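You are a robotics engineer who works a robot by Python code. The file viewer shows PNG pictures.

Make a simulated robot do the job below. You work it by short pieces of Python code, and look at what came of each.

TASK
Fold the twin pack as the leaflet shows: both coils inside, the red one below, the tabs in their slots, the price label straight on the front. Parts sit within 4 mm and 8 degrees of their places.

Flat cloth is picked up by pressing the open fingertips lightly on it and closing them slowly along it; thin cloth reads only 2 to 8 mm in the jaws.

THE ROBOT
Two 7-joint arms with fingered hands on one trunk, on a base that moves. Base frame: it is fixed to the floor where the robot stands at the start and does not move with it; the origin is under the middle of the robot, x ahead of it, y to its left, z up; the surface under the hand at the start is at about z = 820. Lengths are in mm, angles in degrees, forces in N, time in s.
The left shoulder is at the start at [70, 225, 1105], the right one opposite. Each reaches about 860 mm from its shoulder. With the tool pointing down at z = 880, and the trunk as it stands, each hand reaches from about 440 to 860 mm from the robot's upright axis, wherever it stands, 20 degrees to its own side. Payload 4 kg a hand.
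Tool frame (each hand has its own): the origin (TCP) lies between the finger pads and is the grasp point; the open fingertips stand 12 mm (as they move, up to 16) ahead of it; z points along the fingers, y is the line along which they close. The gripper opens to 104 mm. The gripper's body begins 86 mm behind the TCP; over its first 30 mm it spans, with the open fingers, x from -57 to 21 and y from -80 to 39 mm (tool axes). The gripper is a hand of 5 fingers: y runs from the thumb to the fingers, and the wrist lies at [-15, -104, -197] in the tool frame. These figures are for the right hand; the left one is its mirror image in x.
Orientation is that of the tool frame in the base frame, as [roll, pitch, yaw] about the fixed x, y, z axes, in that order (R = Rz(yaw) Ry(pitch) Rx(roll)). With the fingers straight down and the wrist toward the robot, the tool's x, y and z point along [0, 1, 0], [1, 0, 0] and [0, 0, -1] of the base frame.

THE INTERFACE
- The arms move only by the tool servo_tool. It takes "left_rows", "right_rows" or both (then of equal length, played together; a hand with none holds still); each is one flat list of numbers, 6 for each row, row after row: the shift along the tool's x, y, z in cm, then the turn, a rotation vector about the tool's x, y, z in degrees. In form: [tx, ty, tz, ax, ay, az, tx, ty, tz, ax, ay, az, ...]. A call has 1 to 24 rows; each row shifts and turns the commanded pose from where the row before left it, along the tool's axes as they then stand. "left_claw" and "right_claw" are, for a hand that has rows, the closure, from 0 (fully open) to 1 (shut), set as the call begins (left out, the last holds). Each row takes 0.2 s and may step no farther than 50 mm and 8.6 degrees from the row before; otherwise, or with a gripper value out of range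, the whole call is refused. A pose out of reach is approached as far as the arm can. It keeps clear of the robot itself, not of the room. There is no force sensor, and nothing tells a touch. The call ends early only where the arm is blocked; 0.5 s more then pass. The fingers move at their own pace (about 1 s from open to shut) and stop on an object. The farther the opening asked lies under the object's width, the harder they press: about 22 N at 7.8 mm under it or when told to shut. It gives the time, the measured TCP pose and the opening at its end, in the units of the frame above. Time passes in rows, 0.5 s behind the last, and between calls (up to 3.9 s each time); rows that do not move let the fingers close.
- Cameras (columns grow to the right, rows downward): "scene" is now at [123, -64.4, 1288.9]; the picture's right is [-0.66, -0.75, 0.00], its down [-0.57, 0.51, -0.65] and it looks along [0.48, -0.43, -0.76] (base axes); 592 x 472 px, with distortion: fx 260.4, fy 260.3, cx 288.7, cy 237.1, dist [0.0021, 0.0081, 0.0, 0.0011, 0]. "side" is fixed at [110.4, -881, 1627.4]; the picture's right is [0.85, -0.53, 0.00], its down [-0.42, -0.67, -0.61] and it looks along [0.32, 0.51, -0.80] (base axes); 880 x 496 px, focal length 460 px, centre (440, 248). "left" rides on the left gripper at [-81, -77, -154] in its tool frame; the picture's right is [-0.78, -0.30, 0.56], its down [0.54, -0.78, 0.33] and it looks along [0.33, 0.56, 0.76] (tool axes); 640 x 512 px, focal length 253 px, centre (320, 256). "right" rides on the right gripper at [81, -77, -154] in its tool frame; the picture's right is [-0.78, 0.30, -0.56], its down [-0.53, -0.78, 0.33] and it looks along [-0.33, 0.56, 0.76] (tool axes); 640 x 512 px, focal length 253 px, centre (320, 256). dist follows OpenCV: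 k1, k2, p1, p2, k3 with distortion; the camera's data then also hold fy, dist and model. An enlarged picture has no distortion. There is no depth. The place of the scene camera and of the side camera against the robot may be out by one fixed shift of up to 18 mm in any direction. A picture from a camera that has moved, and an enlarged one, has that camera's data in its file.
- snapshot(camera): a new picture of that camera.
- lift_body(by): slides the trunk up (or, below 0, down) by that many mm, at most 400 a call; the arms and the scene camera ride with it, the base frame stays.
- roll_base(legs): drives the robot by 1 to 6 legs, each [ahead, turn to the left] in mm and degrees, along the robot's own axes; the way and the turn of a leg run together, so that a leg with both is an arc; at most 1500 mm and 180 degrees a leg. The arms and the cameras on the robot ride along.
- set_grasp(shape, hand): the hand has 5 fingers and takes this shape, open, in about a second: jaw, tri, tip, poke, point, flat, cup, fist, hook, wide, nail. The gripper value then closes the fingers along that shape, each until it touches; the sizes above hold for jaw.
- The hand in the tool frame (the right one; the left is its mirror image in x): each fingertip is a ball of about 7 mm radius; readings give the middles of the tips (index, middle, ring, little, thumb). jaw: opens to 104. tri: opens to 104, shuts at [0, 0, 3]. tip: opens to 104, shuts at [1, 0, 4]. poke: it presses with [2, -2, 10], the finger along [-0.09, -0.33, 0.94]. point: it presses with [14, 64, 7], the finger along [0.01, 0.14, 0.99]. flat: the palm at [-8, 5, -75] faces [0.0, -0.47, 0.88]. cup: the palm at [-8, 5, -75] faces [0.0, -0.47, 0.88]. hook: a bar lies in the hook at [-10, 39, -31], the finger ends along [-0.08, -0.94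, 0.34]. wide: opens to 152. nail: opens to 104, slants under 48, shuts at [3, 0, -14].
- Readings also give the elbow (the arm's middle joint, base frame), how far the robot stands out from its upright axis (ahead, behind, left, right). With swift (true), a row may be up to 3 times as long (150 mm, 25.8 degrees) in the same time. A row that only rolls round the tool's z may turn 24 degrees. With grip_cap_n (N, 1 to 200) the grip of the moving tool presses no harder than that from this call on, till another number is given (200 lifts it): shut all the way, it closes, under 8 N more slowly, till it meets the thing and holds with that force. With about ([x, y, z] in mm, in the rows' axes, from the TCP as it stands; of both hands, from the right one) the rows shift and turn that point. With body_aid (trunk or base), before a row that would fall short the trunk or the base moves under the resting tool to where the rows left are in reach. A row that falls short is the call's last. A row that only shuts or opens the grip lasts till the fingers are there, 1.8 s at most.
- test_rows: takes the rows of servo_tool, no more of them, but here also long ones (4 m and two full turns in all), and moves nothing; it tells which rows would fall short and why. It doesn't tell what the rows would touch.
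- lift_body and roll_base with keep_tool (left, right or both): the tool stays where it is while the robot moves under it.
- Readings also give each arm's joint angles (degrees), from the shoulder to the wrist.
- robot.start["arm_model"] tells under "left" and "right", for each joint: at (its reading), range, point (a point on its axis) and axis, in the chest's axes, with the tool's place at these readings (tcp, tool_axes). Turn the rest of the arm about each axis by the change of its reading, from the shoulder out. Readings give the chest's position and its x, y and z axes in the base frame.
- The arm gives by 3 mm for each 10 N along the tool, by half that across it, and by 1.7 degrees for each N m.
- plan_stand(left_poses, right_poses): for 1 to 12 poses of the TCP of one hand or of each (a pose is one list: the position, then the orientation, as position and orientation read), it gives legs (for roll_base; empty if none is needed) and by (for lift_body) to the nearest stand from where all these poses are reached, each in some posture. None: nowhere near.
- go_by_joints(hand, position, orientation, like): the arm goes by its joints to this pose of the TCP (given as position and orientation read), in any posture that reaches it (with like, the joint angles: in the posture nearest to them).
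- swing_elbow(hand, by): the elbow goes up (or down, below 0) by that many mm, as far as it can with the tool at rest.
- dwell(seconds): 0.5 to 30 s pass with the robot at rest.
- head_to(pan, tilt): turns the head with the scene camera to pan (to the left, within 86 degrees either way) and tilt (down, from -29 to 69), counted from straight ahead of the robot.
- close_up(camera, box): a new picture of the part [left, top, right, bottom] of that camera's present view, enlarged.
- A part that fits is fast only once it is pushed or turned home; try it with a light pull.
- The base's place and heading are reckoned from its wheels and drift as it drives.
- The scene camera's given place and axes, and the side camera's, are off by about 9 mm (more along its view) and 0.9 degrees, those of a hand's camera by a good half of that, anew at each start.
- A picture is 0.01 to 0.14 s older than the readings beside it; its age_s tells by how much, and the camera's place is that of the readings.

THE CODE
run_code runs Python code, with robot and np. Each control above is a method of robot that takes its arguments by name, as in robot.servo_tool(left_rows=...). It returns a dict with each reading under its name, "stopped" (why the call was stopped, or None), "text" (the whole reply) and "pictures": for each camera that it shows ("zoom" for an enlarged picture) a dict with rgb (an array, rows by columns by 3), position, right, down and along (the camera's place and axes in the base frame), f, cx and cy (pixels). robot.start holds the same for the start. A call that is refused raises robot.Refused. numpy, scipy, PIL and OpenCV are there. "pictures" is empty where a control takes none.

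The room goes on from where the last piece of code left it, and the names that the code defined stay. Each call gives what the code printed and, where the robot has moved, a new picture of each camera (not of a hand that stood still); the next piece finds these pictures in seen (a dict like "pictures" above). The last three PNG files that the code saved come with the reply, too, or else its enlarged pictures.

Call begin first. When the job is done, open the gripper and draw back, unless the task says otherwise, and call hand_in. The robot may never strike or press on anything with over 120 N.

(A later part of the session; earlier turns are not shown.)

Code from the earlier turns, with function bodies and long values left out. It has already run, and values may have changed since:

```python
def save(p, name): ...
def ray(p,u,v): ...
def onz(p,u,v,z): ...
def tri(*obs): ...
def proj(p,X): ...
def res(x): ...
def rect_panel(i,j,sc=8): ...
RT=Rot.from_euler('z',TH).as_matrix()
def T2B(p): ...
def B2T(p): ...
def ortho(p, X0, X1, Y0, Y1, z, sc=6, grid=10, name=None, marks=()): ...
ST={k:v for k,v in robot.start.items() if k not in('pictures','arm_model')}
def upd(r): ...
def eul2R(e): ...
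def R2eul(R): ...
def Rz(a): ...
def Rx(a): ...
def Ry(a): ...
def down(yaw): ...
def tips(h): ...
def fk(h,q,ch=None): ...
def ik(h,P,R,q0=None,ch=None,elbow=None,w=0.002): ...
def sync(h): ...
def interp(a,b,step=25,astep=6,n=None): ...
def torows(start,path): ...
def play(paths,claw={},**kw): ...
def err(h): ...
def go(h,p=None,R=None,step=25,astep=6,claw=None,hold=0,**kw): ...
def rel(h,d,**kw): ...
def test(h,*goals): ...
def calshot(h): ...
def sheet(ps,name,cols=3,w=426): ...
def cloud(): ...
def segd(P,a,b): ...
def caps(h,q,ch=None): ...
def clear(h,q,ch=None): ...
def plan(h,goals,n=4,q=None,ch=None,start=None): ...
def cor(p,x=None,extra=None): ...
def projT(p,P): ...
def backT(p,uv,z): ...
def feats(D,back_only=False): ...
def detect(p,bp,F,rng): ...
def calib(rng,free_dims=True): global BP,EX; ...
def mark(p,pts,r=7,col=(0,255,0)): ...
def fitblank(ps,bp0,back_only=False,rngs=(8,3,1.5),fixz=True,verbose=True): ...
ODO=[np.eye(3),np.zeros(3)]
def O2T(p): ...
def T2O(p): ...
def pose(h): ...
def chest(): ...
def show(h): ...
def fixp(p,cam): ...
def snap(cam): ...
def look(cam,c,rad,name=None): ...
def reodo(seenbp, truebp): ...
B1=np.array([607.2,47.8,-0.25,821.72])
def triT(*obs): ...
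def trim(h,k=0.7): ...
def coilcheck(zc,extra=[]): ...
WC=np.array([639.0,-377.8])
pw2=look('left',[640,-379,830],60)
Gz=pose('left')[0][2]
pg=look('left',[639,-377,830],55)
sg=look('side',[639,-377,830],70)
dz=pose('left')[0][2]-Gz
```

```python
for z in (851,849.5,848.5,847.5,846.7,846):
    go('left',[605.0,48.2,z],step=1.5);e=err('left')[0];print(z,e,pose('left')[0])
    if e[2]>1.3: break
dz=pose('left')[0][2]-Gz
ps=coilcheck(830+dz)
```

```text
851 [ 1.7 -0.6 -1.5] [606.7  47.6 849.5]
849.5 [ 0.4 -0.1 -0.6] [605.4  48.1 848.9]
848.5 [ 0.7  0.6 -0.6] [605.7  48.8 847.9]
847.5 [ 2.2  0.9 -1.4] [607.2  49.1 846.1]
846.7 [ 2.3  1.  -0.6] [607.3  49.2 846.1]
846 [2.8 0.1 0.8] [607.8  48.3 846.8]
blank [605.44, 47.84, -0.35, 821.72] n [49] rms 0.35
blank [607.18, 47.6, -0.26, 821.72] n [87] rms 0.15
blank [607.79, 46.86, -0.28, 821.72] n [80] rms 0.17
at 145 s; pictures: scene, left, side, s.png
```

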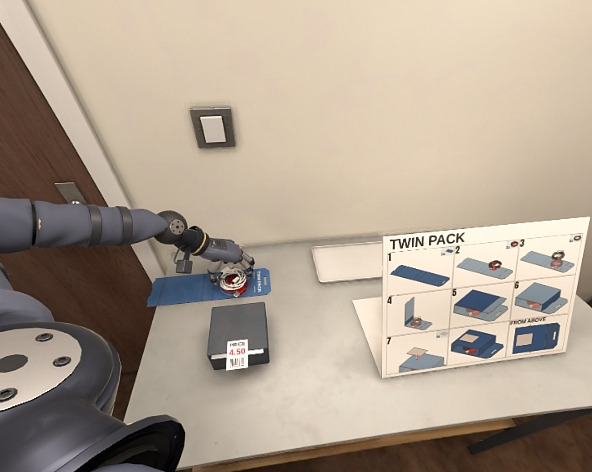

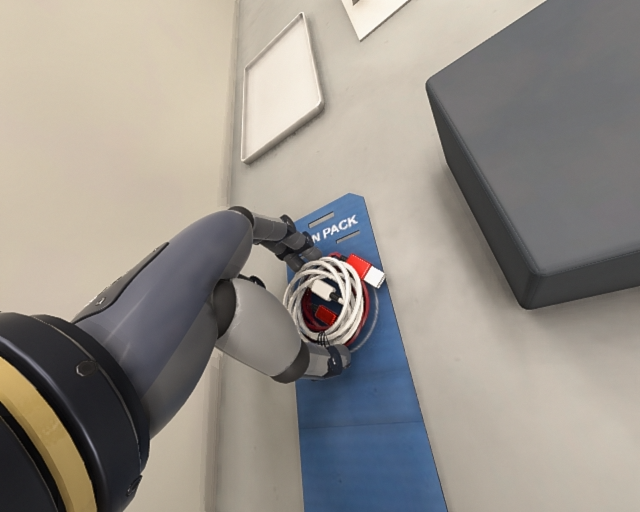

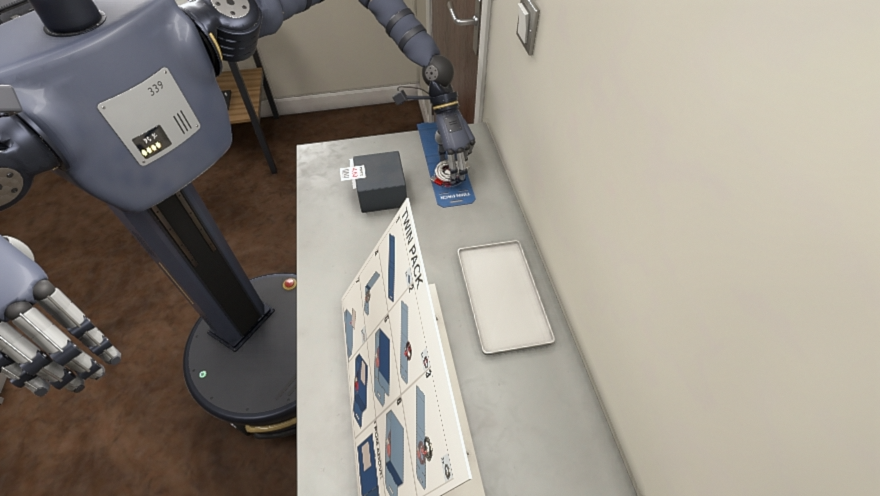

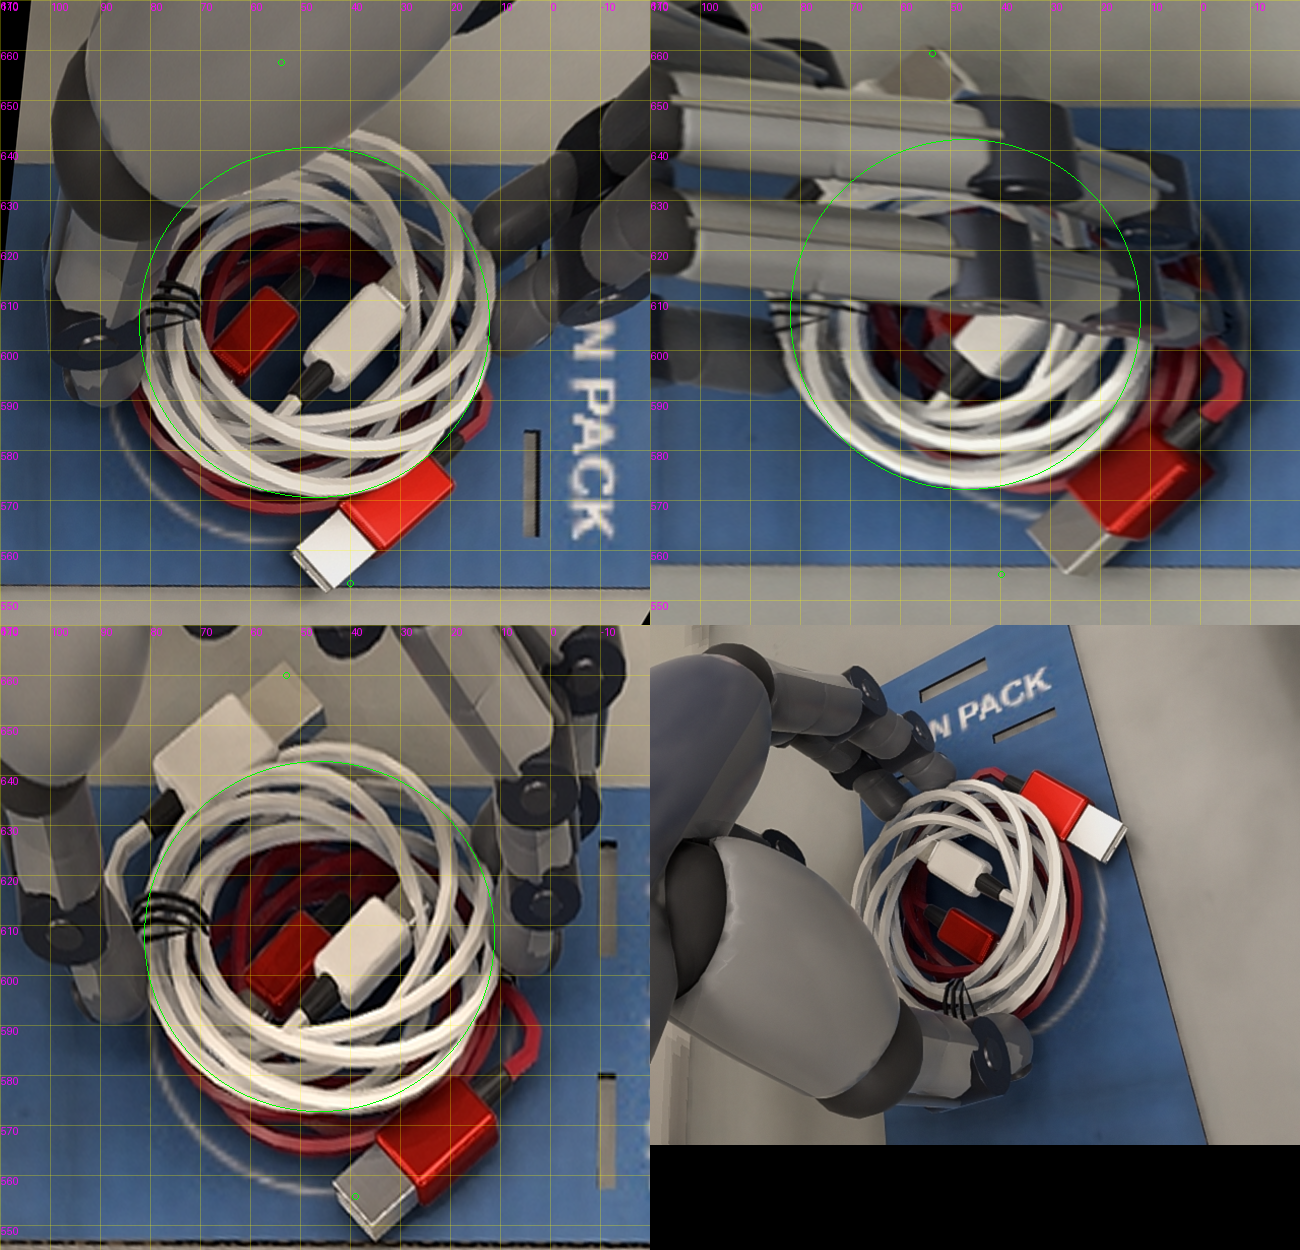

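```python
go('left',claw=0.2,hold=4);print(ST['left_gripper_width'])
rel('left',[0,0,25],step=4);go('left',[660,-10,915],down(-50),step=12)
ps=coilcheck(840.5)
```

```text
82.0
blank [607.07, 47.65, -0.13, 821.72] n [82] rms 0.19
blank [607.17, 47.53, -0.26, 821.72] n [88] rms 0.15
blank [607.67, 46.98, -0.25, 821.72] n [87] rms 0.2
at 151 s; pictures: scene, left, side, s.png
```

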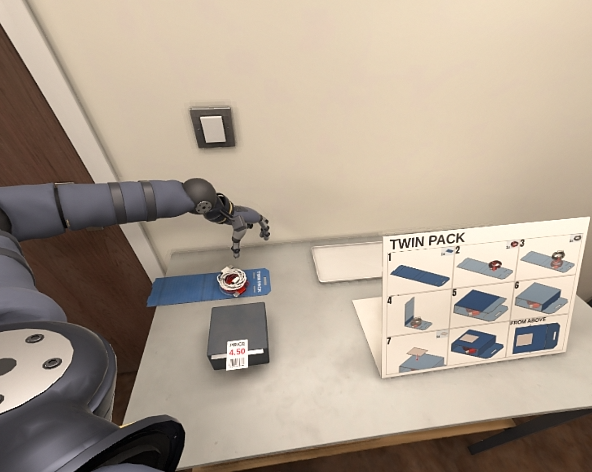

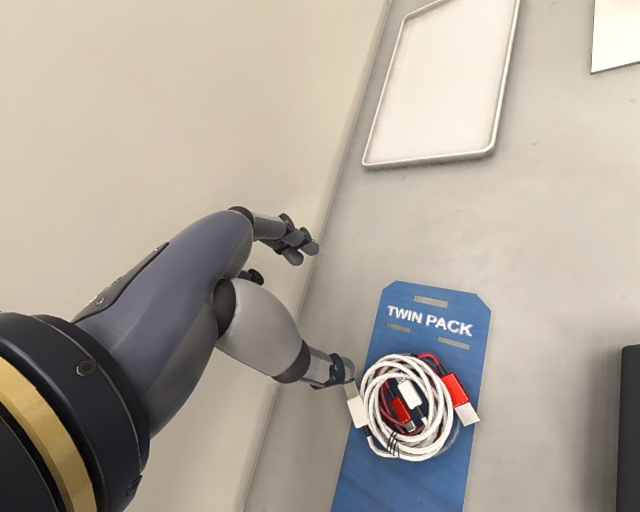

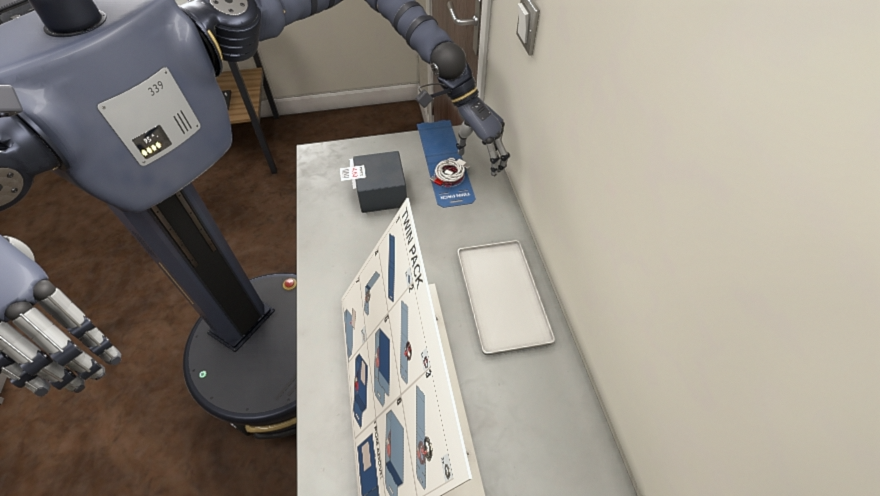

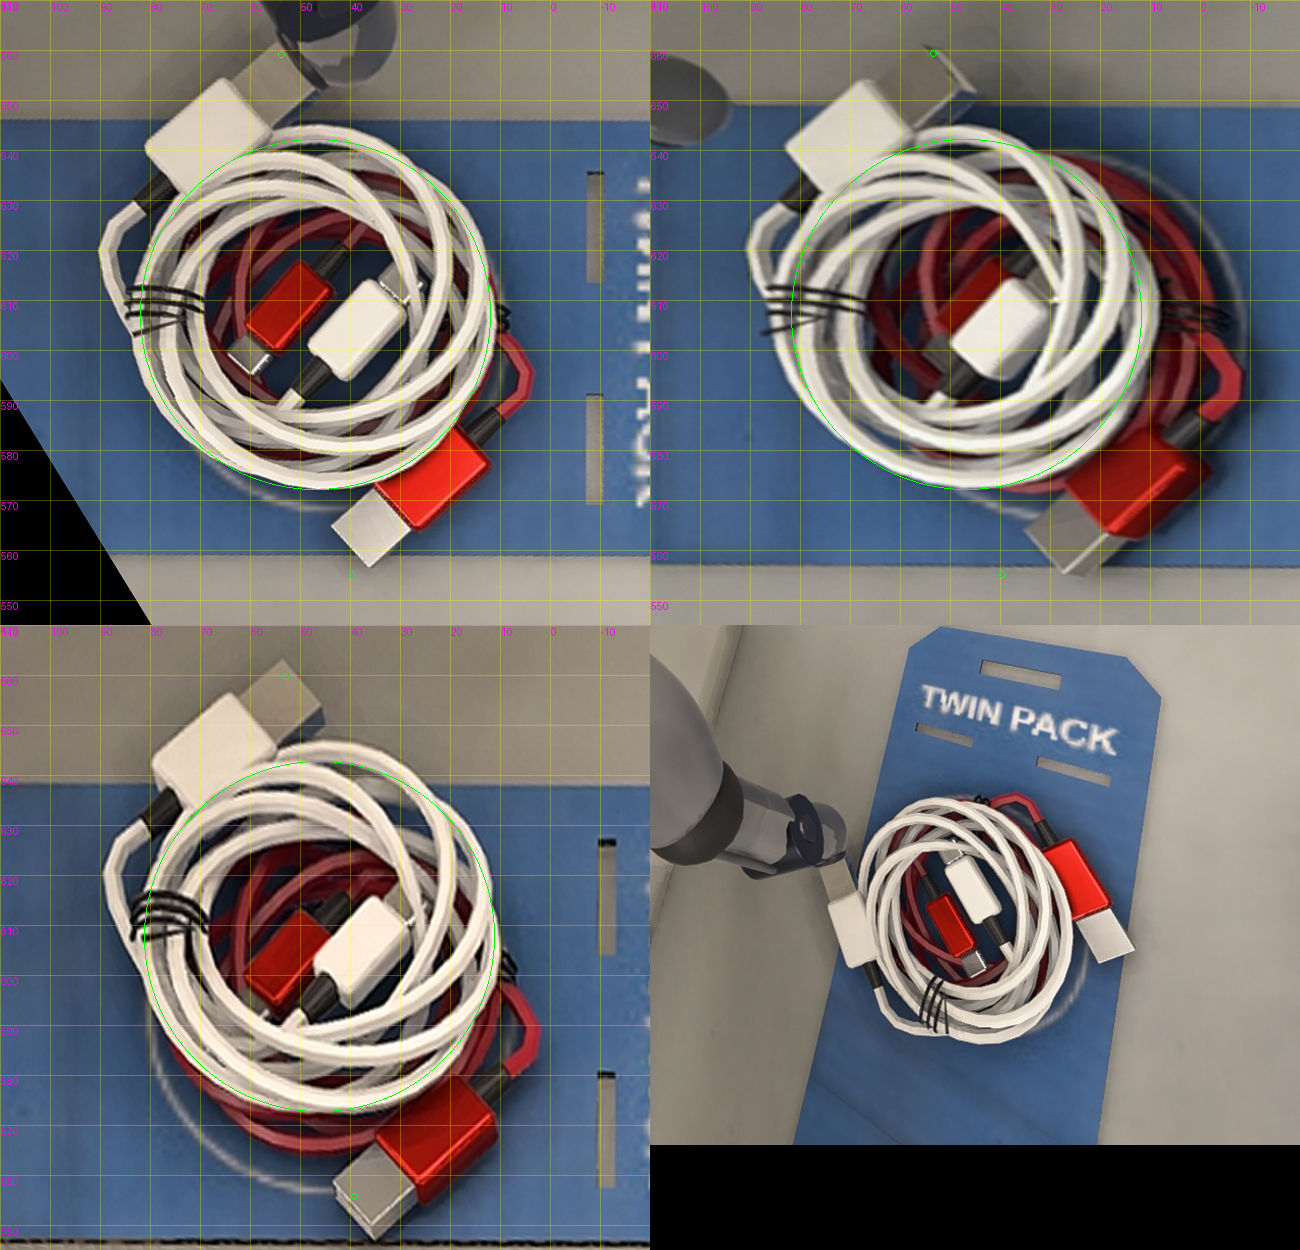

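```python
go('left',[600,60,1050],down(-40))
FL=[]
for pan,tilt in [(-85,55),(85,55),(30,68)]:
    upd(robot.head_to(pan=pan,tilt=tilt));FL.append(cor(snap('scene')))
FL.append(cor(snap('side')))
sheet([ortho(p,-1200,800,-1000,1200,0,sc=.3,grid=200) for p in FL],'s.png',2,660)
sheet(FL[:3],'s2.png',3,450)
```

```text
at 160 s; pictures: scene, left, side, s.png, s2.png
```

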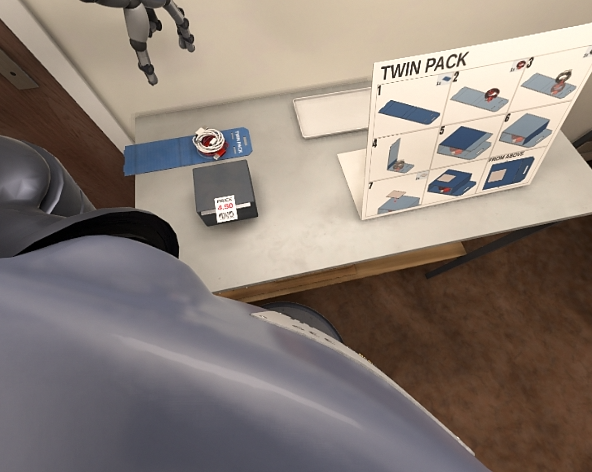

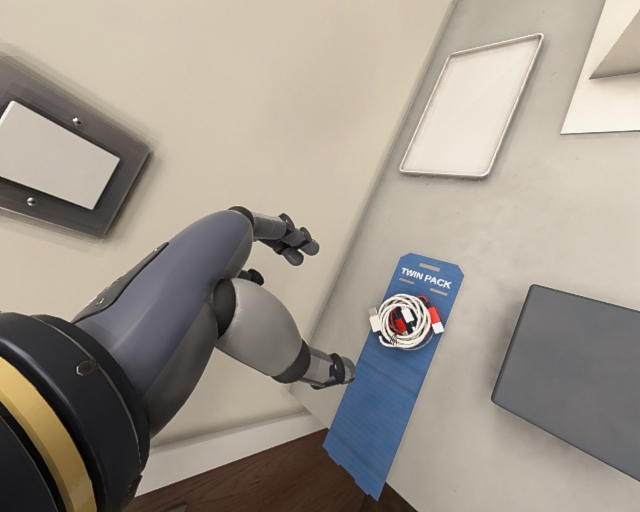

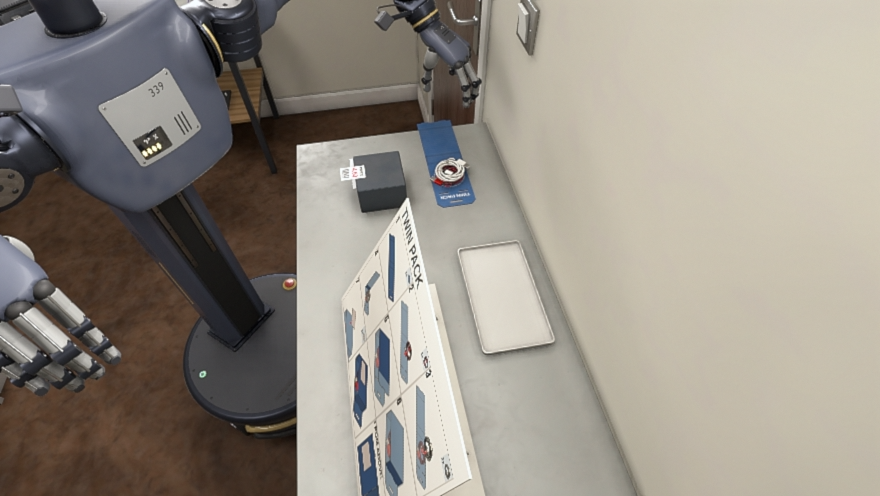

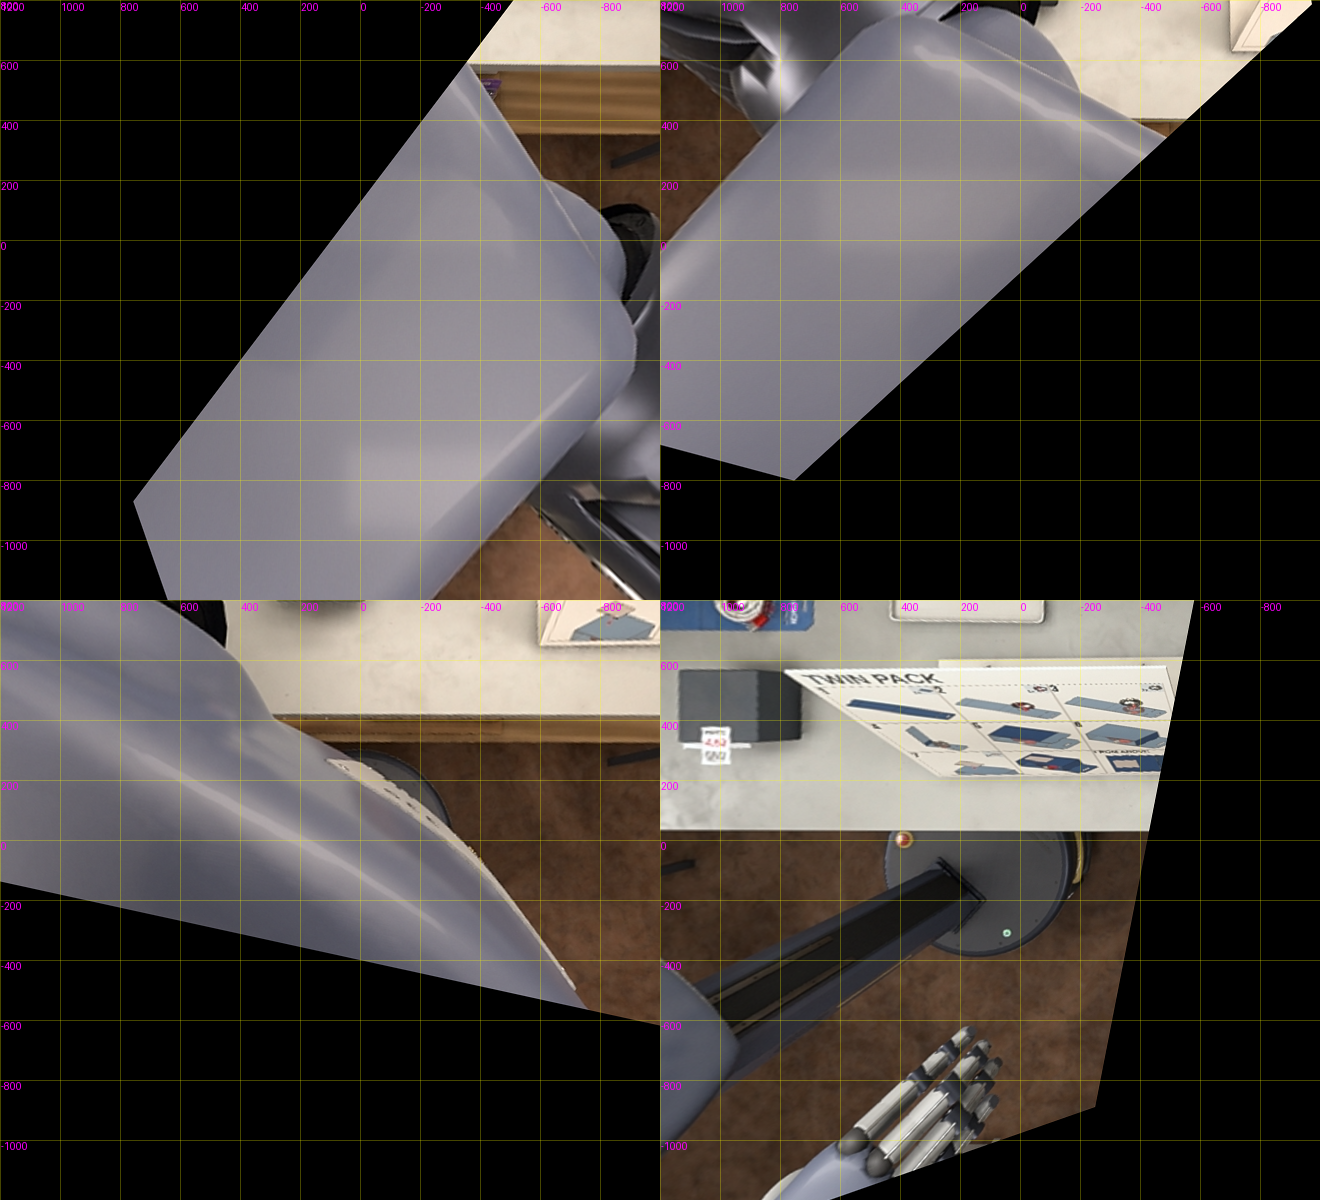

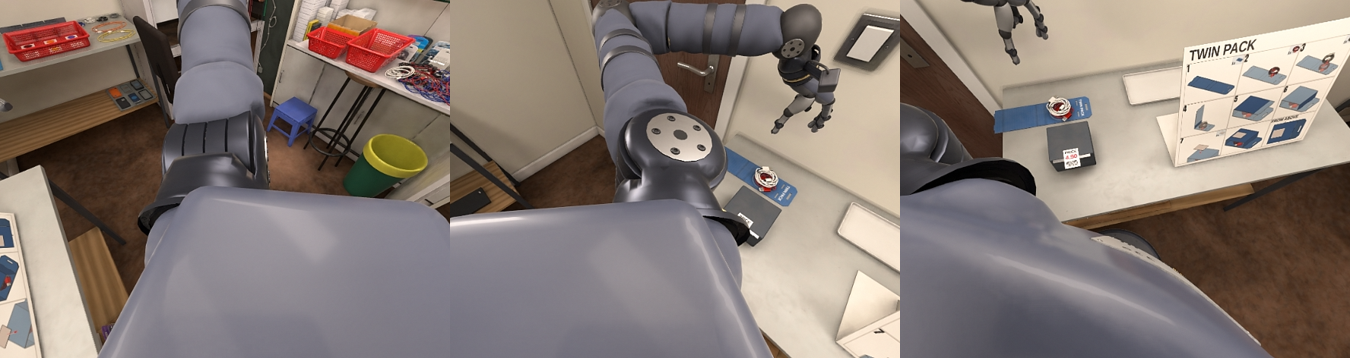

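```python
def lean(a,yaw=0): return Rx(-a)@down(yaw)   # a>0: wrist leans to +Y' (left)
print(lean(90)[:,2])
for (bx,by,hd,zc) in [(-40,140,0,1205),(-40,140,0,1150),(-40,200,0,1180)]:
    ch=(np.array([bx,by,zc]),Rz(hd));print('BASE',bx,by,hd,zc)
    st=(np.array([560,-40,1000.]),lean(-10))
    q,e,pts=ik('right',*st,[70,15,-70,90,35,-80,45],ch)
    plan('right',[([607,-25,832],lean(-20)),([607,-46,832],lean(-30)),([607,-25,850],lean(-45)),([607,-25,840],lean(-60))],n=2,q=q,ch=ch,start=st)
    st=(np.array([600,300,950.]),lean(20))
    q,e,pts=ik('left',*st,[70,15,-70,90,35,-80,45],ch)
    plan('left',[([607,280,810],lean(80)),([607,215,925],lean(60)),([607,108,975],lean(45)),([607,101,930],lean(90)),([607,44,906],lean(45)),([607,21,850],lean(0))],n=3,q=q,ch=ch,start=st)
```

```text
[ 0. -1. -0.]
BASE -40 140 0 1205
[ 48.  37. -57.  82.  48. -48.  46.] e 0.0 elb [ 239. -271. 1030.] {'leaflet': (43, 'fore'), 'disp': (46, 'wrist'), 'table': (51, 'palm'), 'wall': (118, 'palm'), 'stand': (155, 'fore')}
[ 45.  40. -54.  78.  64. -40.  35.] e 0.0 elb [ 222. -287. 1027.] {'leaflet': (13, 'fore'), 'disp': (55, 'wrist'), 'table': (42, 'palm'), 'wall': (118, 'palm'), 'stand': (140, 'wrist')}
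[ 40.  39. -47.  75.  82. -36.  23.] e 0.0 elb [ 212. -281. 1011.] {'leaflet': (3, 'fore'), 'disp': (67, 'wrist'), 'table': (42, 'palm'), 'wall': (118, 'palm'), 'stand': (124, 'fore')}
[ 33.  32. -34.  65. 103. -40.   0.] e 0.0 elb [ 200. -251.  975.] {'leaflet': (-7, 'fore'), 'disp': (70, 'wrist'), 'table': (11, 'palm'), 'wall': (118, 'palm'), 'stand': (70, 'fore')}
[ 32.  16. -13.  41. 114. -56. -23.] e 0.0 elb [215. 450. 945.] {'leaflet': (567, 'cam'), 'disp': (274, 'palm'), 'table': (90, 'palm'), 'wall': (92, 'palm'), 'stand': (608, 'palm')}
[ 34.  25. -29.  81.  73. -44.  31.] e 0.0 elb [214. 498. 964.] {'leaflet': (545, 'cam'), 'disp': (219, 'palm'), 'table': (74, 'palm'), 'wall': (113, 'palm'), 'stand': (554, 'palm')}
[ 46.  14. -39.  86.  43. -59.  55.] e 0.0 elb [273. 434. 991.] {'leaflet': (401, 'cam'), 'disp': (167, 'palm'), 'table': (121, 'palm'), 'wall': (118, 'palm'), 'stand': (465, 'palm')}
[ 27.   0. -14.  66.  94. -41.   4.] e 0.0 elb [199. 362. 921.] {'leaflet': (437, 'cam'), 'disp': (122, 'wrist'), 'table': (47, 'wrist'), 'wall': (118, 'palm'), 'stand': (438, 'palm')}
[ 37.  -3. -29.  75.  29. -55.  44.] e 0.0 elb [241. 340. 952.] {'leaflet': (335, 'cam'), 'disp': (86, 'wrist'), 'table': (69, 'palm'), 'wall': (118, 'palm'), 'stand': (382, 'palm')}
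[ 52. -17. -48.  50.   1. -72.  50.] e 0.0 elb [ 285.  256. 1025.] {'leaflet': (194, 'cam'), 'disp': (61, 'wrist'), 'table': (80, 'palm'), 'wall': (118, 'palm'), 'stand': (245, 'cam')}
BASE -40 140 0 1150
[ 51.  39. -54.  87.  50. -56.  46.] e 0.0 elb [ 245. -278.  990.] {'leaflet': (33, 'fore'), 'disp': (46, 'wrist'), 'table': (51, 'palm'), 'wall': (118, 'palm'), 'stand': (124, 'fore')}
[ 47.  42. -50.  84.  63. -48.  38.] e 0.0 elb [ 224. -295.  985.] {'leaflet': (6, 'fore'), 'disp': (55, 'wrist'), 'table': (42, 'palm'), 'wall': (118, 'palm'), 'stand': (114, 'fore')}
[ 42.  41. -44.  82.  78. -42.  31.] e 0.0 elb [ 215. -291.  970.] {'leaflet': (-4, 'fore'), 'disp': (67, 'wrist'), 'table': (42, 'palm'), 'wall': (118, 'palm'), 'stand': (99, 'fore')}
[ 35.  36. -33.  74.  97. -41.  13.] e 0.0 elb [ 199. -270.  935.] {'leaflet': (-17, 'fore'), 'disp': (70, 'wrist'), 'table': (11, 'palm'), 'wall': (118, 'palm'), 'stand': (59, 'fore')}
[ 29.  20. -14.  57. 109. -52.  -9.] e 0.0 elb [197. 472. 885.] {'leaflet': (567, 'cam'), 'disp': (274, 'palm'), 'table': (90, 'palm'), 'wall': (92, 'palm'), 'stand': (608, 'palm')}
[ 38.  27. -29.  87.  70. -48.  40.] e 0.0 elb [226. 507. 925.] {'leaflet': (545, 'cam'), 'disp': (219, 'palm'), 'table': (74, 'palm'), 'wall': (113, 'palm'), 'stand': (554, 'palm')}
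[ 52.  15. -39.  88.  45. -64.  60.] e 0.0 elb [293. 440. 964.] {'leaflet': (401, 'cam'), 'disp': (167, 'palm'), 'table': (121, 'palm'), 'wall': (118, 'palm'), 'stand': (465, 'palm')}
[ 29.   4. -19.  75.  87. -37.  19.] e 0.0 elb [207. 384. 872.] {'leaflet': (437, 'cam'), 'disp': (122, 'wrist'), 'table': (47, 'wrist'), 'wall': (118, 'palm'), 'stand': (438, 'palm')}
[ 43.   1. -34.  80.  31. -60.  52.] e 0.0 elb [267. 360. 919.] {'leaflet': (335, 'cam'), 'disp': (86, 'wrist'), 'table': (69, 'palm'), 'wall': (118, 'palm'), 'stand': (382, 'palm')}
[ 59. -14. -54.  55.  10. -79.  52.] e 0.0 elb [307. 272. 996.] {'leaflet': (194, 'cam'), 'disp': (61, 'wrist'), 'table': (80, 'palm'), 'wall': (118, 'palm'), 'stand': (245, 'cam')}
BASE -40 200 0 1180
[ 48.  44. -55.  82.  57. -48.  38.] e 0.0 elb [ 224. -243. 1024.] {'leaflet': (57, 'fore'), 'disp': (46, 'wrist'), 'table': (51, 'palm'), 'wall': (118, 'palm'), 'stand': (157, 'fore')}
[ 45.  46. -50.  77.  74. -43.  25.] e 0.0 elb [ 208. -252. 1019.] {'leaflet': (27, 'fore'), 'disp': (55, 'wrist'), 'table': (42, 'palm'), 'wall': (118, 'palm'), 'stand': (140, 'wrist')}
[ 40.  44. -42.  74.  91. -41.  15.] e 0.0 elb [ 200. -244. 1001.] {'leaflet': (17, 'fore'), 'disp': (67, 'wrist'), 'table': (42, 'palm'), 'wall': (118, 'palm'), 'stand': (124, 'fore')}
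[ 34.  37. -31.  63. 108. -46.  -3.] e 0.0 elb [ 195. -217.  968.] {'leaflet': (6, 'fore'), 'disp': (70, 'wrist'), 'table': (11, 'palm'), 'wall': (118, 'palm'), 'stand': (70, 'fore')}
[ 29.  12. -15.  53. 107. -48. -13.] e 0.0 elb [202. 492. 905.] {'leaflet': (567, 'cam'), 'disp': (274, 'palm'), 'table': (90, 'palm'), 'wall': (92, 'palm'), 'stand': (608, 'palm')}
[ 36.  18. -29.  84.  60. -47.  41.] e 0.0 elb [228. 517. 932.] {'leaflet': (545, 'cam'), 'disp': (219, 'palm'), 'table': (74, 'palm'), 'wall': (113, 'palm'), 'stand': (554, 'palm')}
[ 49.   5. -38.  83.  35. -62.  58.] e 0.0 elb [288. 441. 974.] {'leaflet': (401, 'cam'), 'disp': (167, 'palm'), 'table': (121, 'palm'), 'wall': (118, 'palm'), 'stand': (465, 'palm')}
[ 29.  -5. -17.  67.  86. -36.  10.] e 0.0 elb [206. 390. 903.] {'leaflet': (437, 'cam'), 'disp': (122, 'wrist'), 'table': (47, 'wrist'), 'wall': (118, 'palm'), 'stand': (438, 'palm')}
[ 40. -11. -29.  71.  22. -56.  47.] e 0.0 elb [251. 353. 945.] {'leaflet': (335, 'cam'), 'disp': (86, 'wrist'), 'table': (69, 'palm'), 'wall': (118, 'palm'), 'stand': (382, 'palm')}
[ 74. -21. -90.  36.  42. -63.  68.] e 3.7 elb [ 319.  288. 1098.] {'leaflet': (196, 'cam'), 'disp': (60, 'wrist'), 'table': (80, 'palm'), 'wall': (118, 'palm'), 'stand': (248, 'cam')}
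at 160 s; pictures: none, as the robot has not moved
```

```python
def gj(h,p,R,like=None):
    a=dict(hand=h,position=[float(x) for x in T2O(p)],orientation=[float(x) for x in R2eul(ODO[0].T@RT@R)])
    if like is not None: a['like']=[float(x) for x in like]
    r=upd(robot.go_by_joints(**a));sync(h);return r
upd(robot.head_to(pan=0,tilt=40))
c,Rc=chest();hd=R2eul(Rc)[2];print(c,hd)
P=c+Rc@[520,-200,-20];q,e,pts=ik('right',P,down(hd),[90,30,-60,110,45,-90,50]);print(P,q,e,pts[3],clear('right',q))
r=gj('right',P,down(hd),q);show('right');show('left');print(r['text'][:200])
```

```text
[  -0.2    0.2 1206.6] -42.36924220577868
[ 249.2 -497.9 1186.6] [  87.9   45.9  -52.8  112.7   67.8 -105.6   55. ] 3.252992856822611e-05 [ -73.8 -542.4 1210. ] {'leaflet': (256, 'palm'), 'disp': (532, 'upper'), 'table': (417, 'palm'), 'wall': (489, 'palm'), 'stand': (421, 'palm')}
right p [ 249.4 -497.1 1185.7] y [0.737, -0.676, 0.002] z [0.001, -0.001, -1.0] w 103.8 elb [ -75.7 -541.3 1213.2] q [  88.2   46.2  -54.1  113.1   67.8 -104.7   55.7]
left p [ 601.7   60.3 1048.2] y [0.764, -0.645, 0.0] z [0.001, 0.001, -1.0] w 82.0 elb [ 371.2  401.4 1232.9] q [ 79.1 105.5 -74.2 125.   79.9 -58.8  26.2]
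t: 165.2
left_position: [581.2, -169.8, 1048.2]
left_orientation: [180.0, -0.1, 27.9]
left_gripper_width: 82.0
left_shape: tri
left_fingertips: [[-9.6, 47.8, 4.0], [9.3, 48.0, 3.3], [24.8, -7.6, -54.4
at 165 s; pictures: scene, right, side
```

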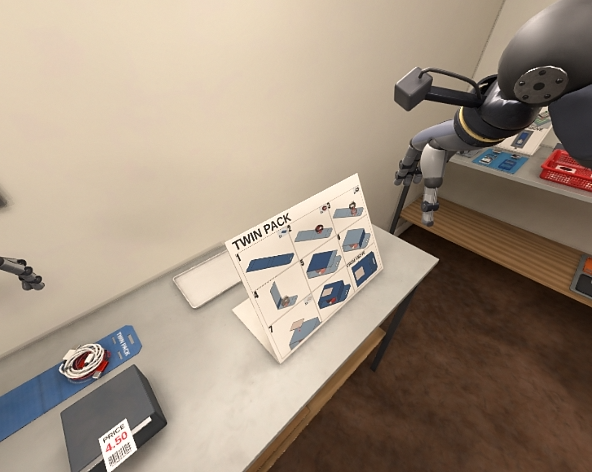

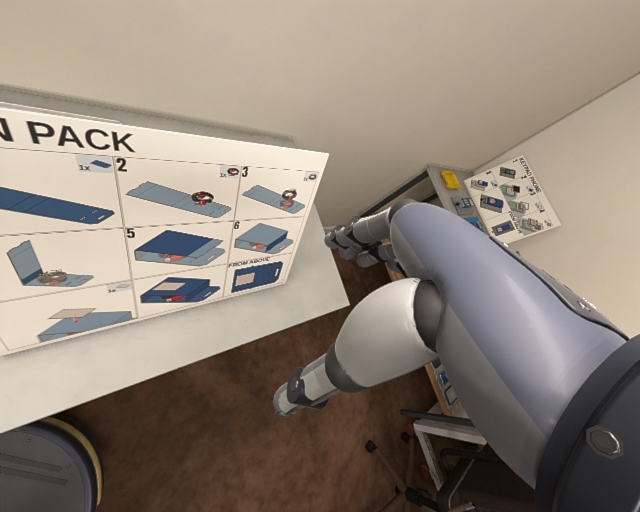

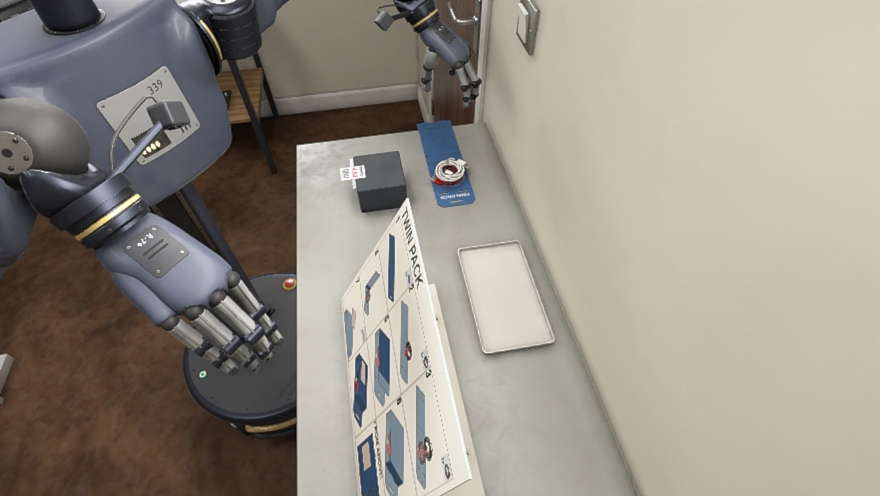

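```python
r=upd(robot.roll_base(legs=[[-260,0]]));sync('left');sync('right');c,Rc=chest();hd=R2eul(Rc)[2];print(c,hd)
go('left',c+Rc@[560,230,-150],down(hd));show('left')
r=upd(robot.roll_base(legs=[[0,float(-hd*0.97)]]));sync('left');sync('right');c,Rc=chest();hd=R2eul(Rc)[2];print(c,hd)
upd(robot.head_to(pan=-5,tilt=55));show('left');show('right')
```

```text
[-195.7  175.2 1211.1] -42.305186069351244
left p [ 375.   -32.7 1061.2] y [0.738, -0.675, -0.002] z [-0.001, 0.001, -1.0] w 82.0 elb [ 333.5  350.  1191.1] q [ 81.4  55.4 -71.8 112.5  59.4 -80.9  55.3]
[-193.8  174.4 1217.3] -1.0384656794645182
left p [ 370.4  393.1 1060.6] y [1.0, -0.016, -0.002] z [-0.002, 0.0, -1.0] w 82.0 elb [  88.7  656.2 1193. ] q [ 81.3  55.4 -71.7 112.6  59.3 -81.   55.5]
right p [ 322.8  -33.3 1186.1] y [1.0, -0.022, 0.003] z [0.004, 0.002, -1.0] w 103.8 elb [ 106.3 -287.9 1219.4] q [  87.4   46.7  -54.2  113.7   67.4 -104.1   56. ]
at 174 s; pictures: scene, right, left, side
```

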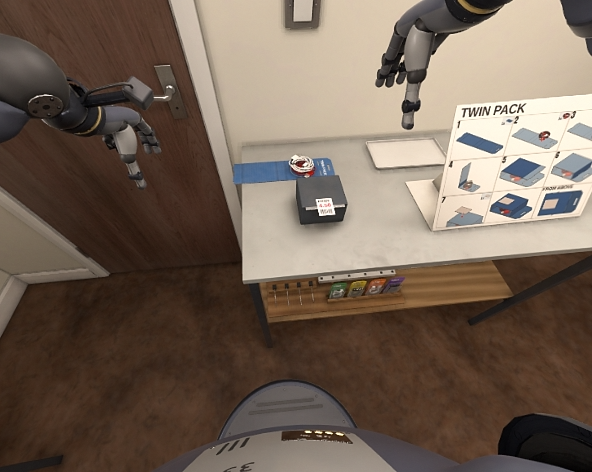

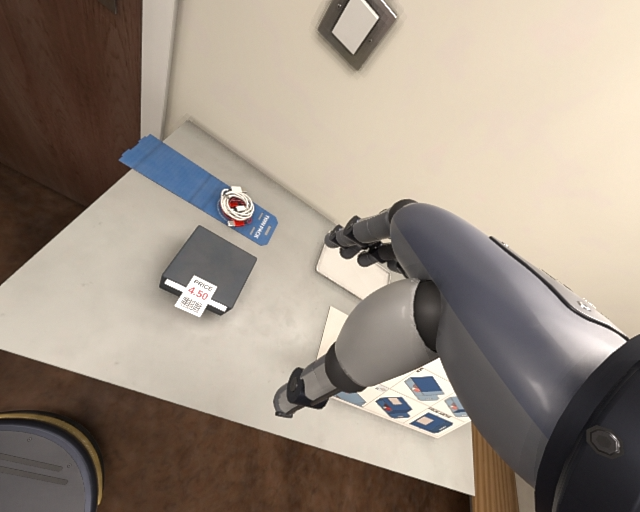

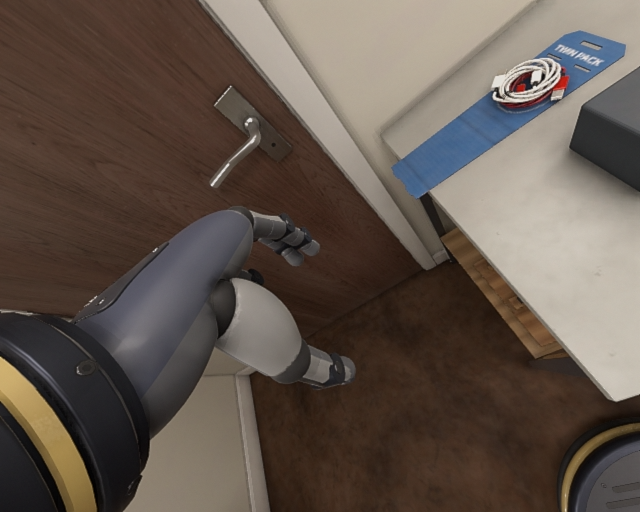

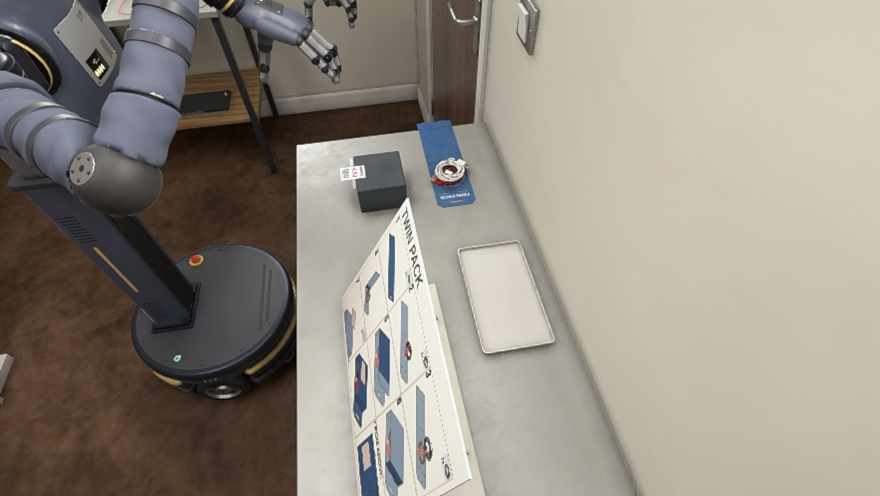

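```python
s=cor(snap('scene'));leg=B2T(onz(s,269,347,0));print('leg',leg,'shelf',B2T(onz(s,300,319,200)),B2T(onz(s,300,319,300)))
d=min(150,leg[0]-270-25-chest()[0][0]);print(d)
r=upd(robot.roll_base(legs=[[float(d),0]]));sync('left');sync('right');c,Rc=chest();print(c,R2eul(Rc))
upd(robot.head_to(pan=-8,tilt=45))
ps=[look('scene',[607,120,822],170),look('right',[607,100,822],150),look('side',[607,100,822],150)]
bs=[fitblank([p],B1,rngs=(25,12,6,3,1.5)) for p in ps]
sheet([ortho(cor(p),540,680,-80,290,821.7,sc=3) for p in ps],'s.png',1,1110)
```

```text
leg [250.1 231.7   0. ] shelf [311.8  73.9 200. ] [281.   81.4 300. ]
148.8754107589634
[ -47.6  172.2 1217.2] [-0.  -0.1 -0.9]
blank [605.92, 54.28, 0.08, 821.72] n [187] rms 0.35
blank [607.45, 54.72, 0.13, 821.72] n [177] rms 0.54
blank [606.99, 47.67, -0.28, 821.72] n [178] rms 0.41
at 177 s; pictures: scene, right, left, side, s.png
```

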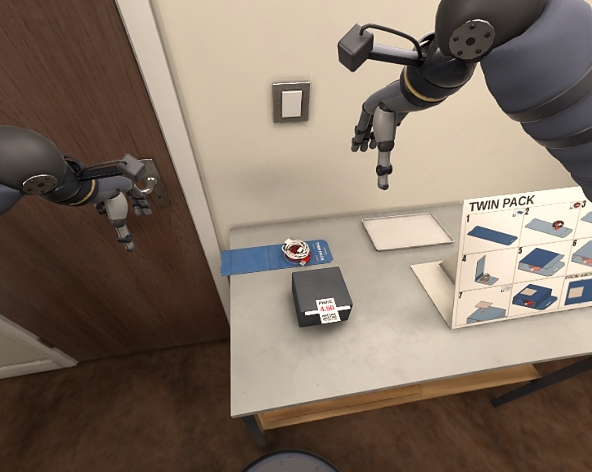

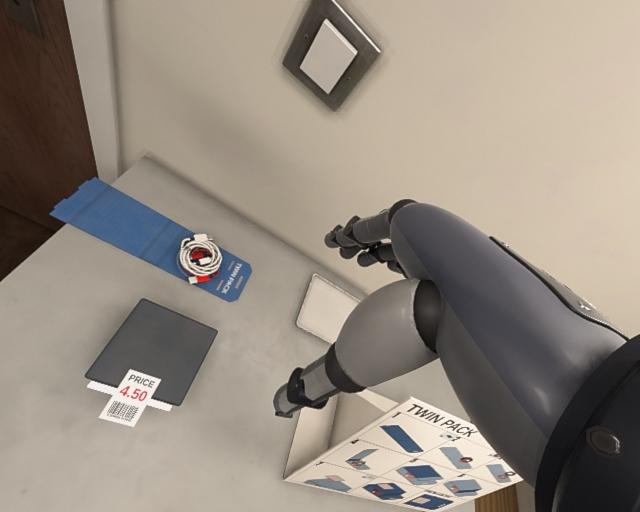

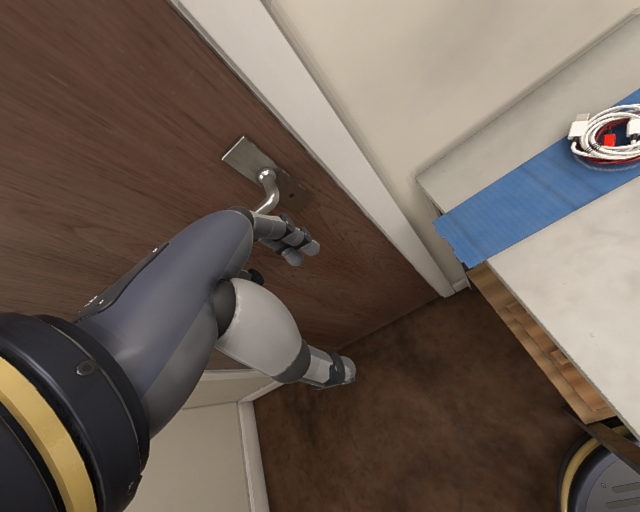

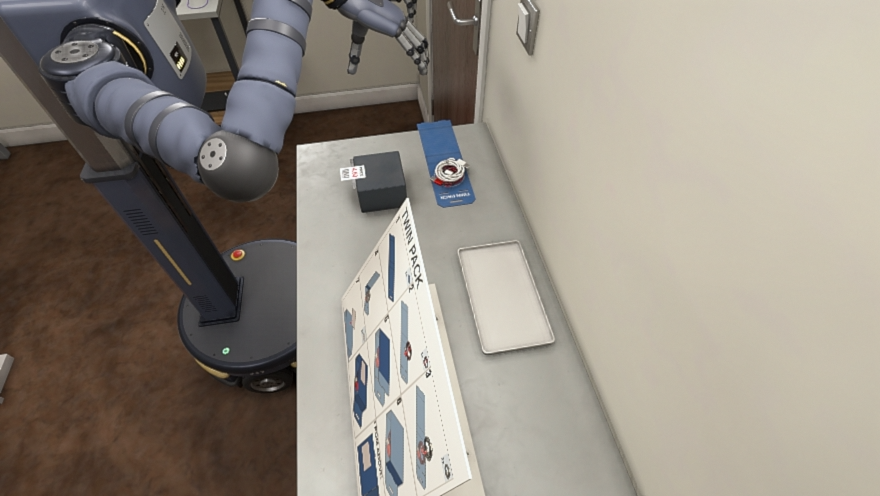

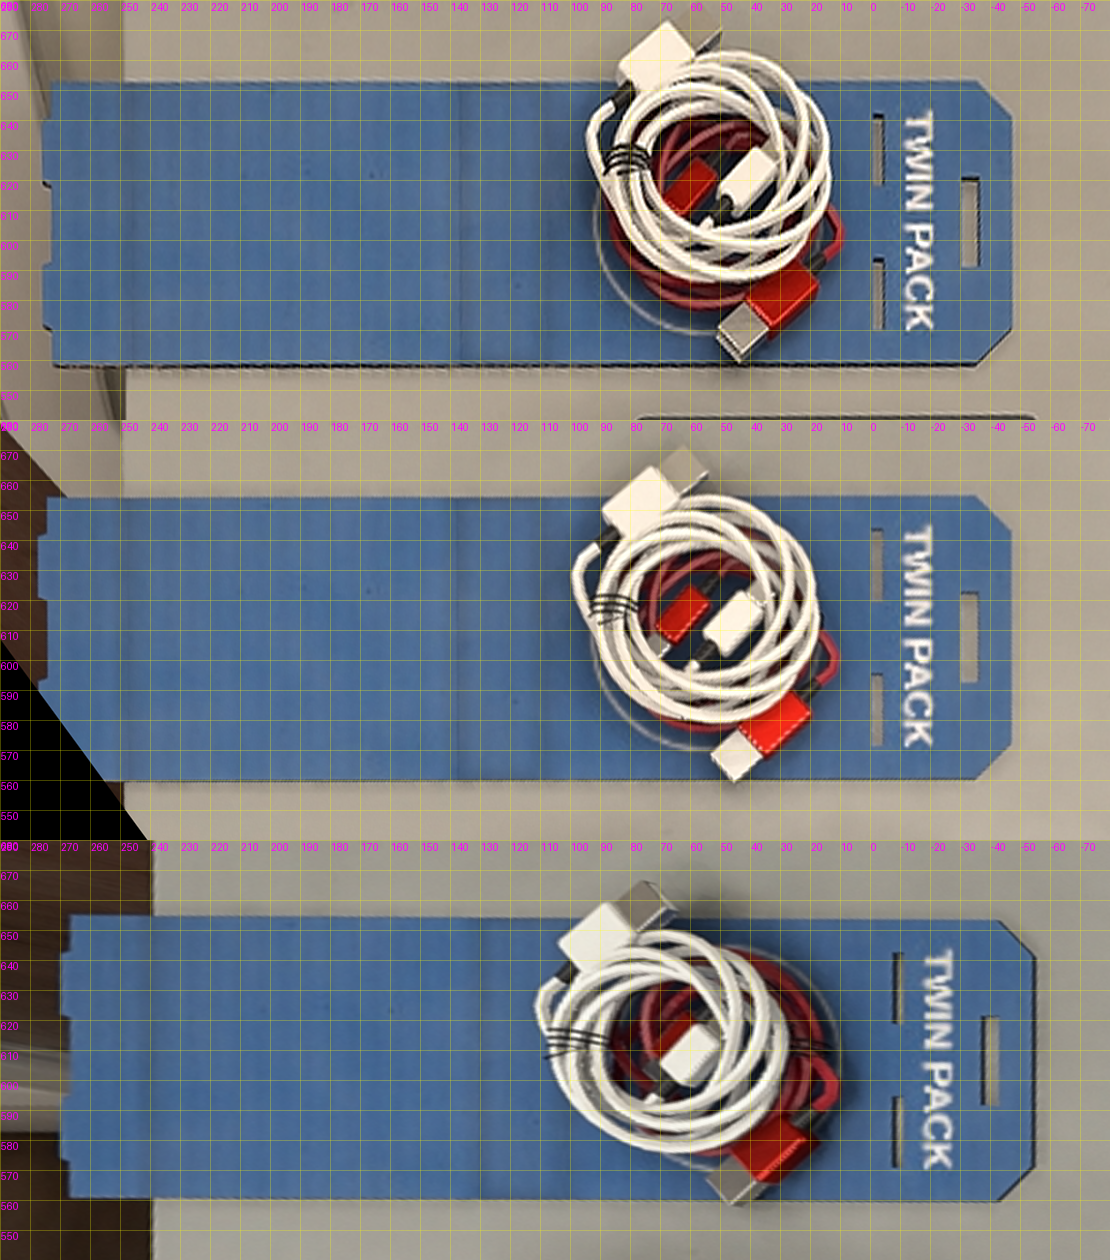

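```python
B1=np.array([607.2,47.7,-0.26,821.72])
reodo([606.5,54.5,0.1],B1)
go('right',[540,-20,1060],down(0));go('left',[540,300,1000],down(0))
ims=[]
for h,sh in(('right','poke'),('left','tip')):
    r=upd(robot.set_grasp(shape=sh,hand=h));print(sh,np.array(ST[h+'_fingertips']).tolist(),ST[h+'_gripper_width'])
    c=pose(h)[0]+[0,0,50]
    ims+=[mark(look(cam,c,110),tips(h)) for cam in('side','scene',h)]
sheet(ims,'s.png',3,500);show('right');show('left')
print('leaflet',triT((snap('scene'),0,0),(snap('side'),408,199)) if 0 else '')
```

```text
odo yaw 0.4 t [-1.3 -2.2  0. ]
poke [[2.2, 2.9, 3.9], [-9.5, -3.2, -41.4], [-24.8, -7.5, -51.9], [-37.7, -7.8, -55.7], [13.4, 1.1, -36.1]] 0.0
tip [[-0.7, 55.6, 3.1], [8.5, -3.5, -42.3], [24.8, -7.6, -54.4], [36.8, -8.2, -61.6], [-0.1, -60.4, 1.7]] 95.4
right p [ 541.8  -18.3 1060.2] y [1.0, 0.002, -0.002] z [-0.002, -0.0, -1.0] w 0.0 elb [ 267.7 -272.7 1153.2] q [ 75.3  42.2 -61.6 105.4  53.3 -88.9  52.7]
left p [543.7 299.1 998.4] y [1.0, 0.003, -0.005] z [-0.005, -0.0, -1.0] w 95.4 elb [ 296.6  584.1 1157. ] q [ 77.7  40.3 -76.1 106.4  49.2 -82.8  65.7]
leaflet
at 183 s; pictures: scene, right, left, side, s.png
```

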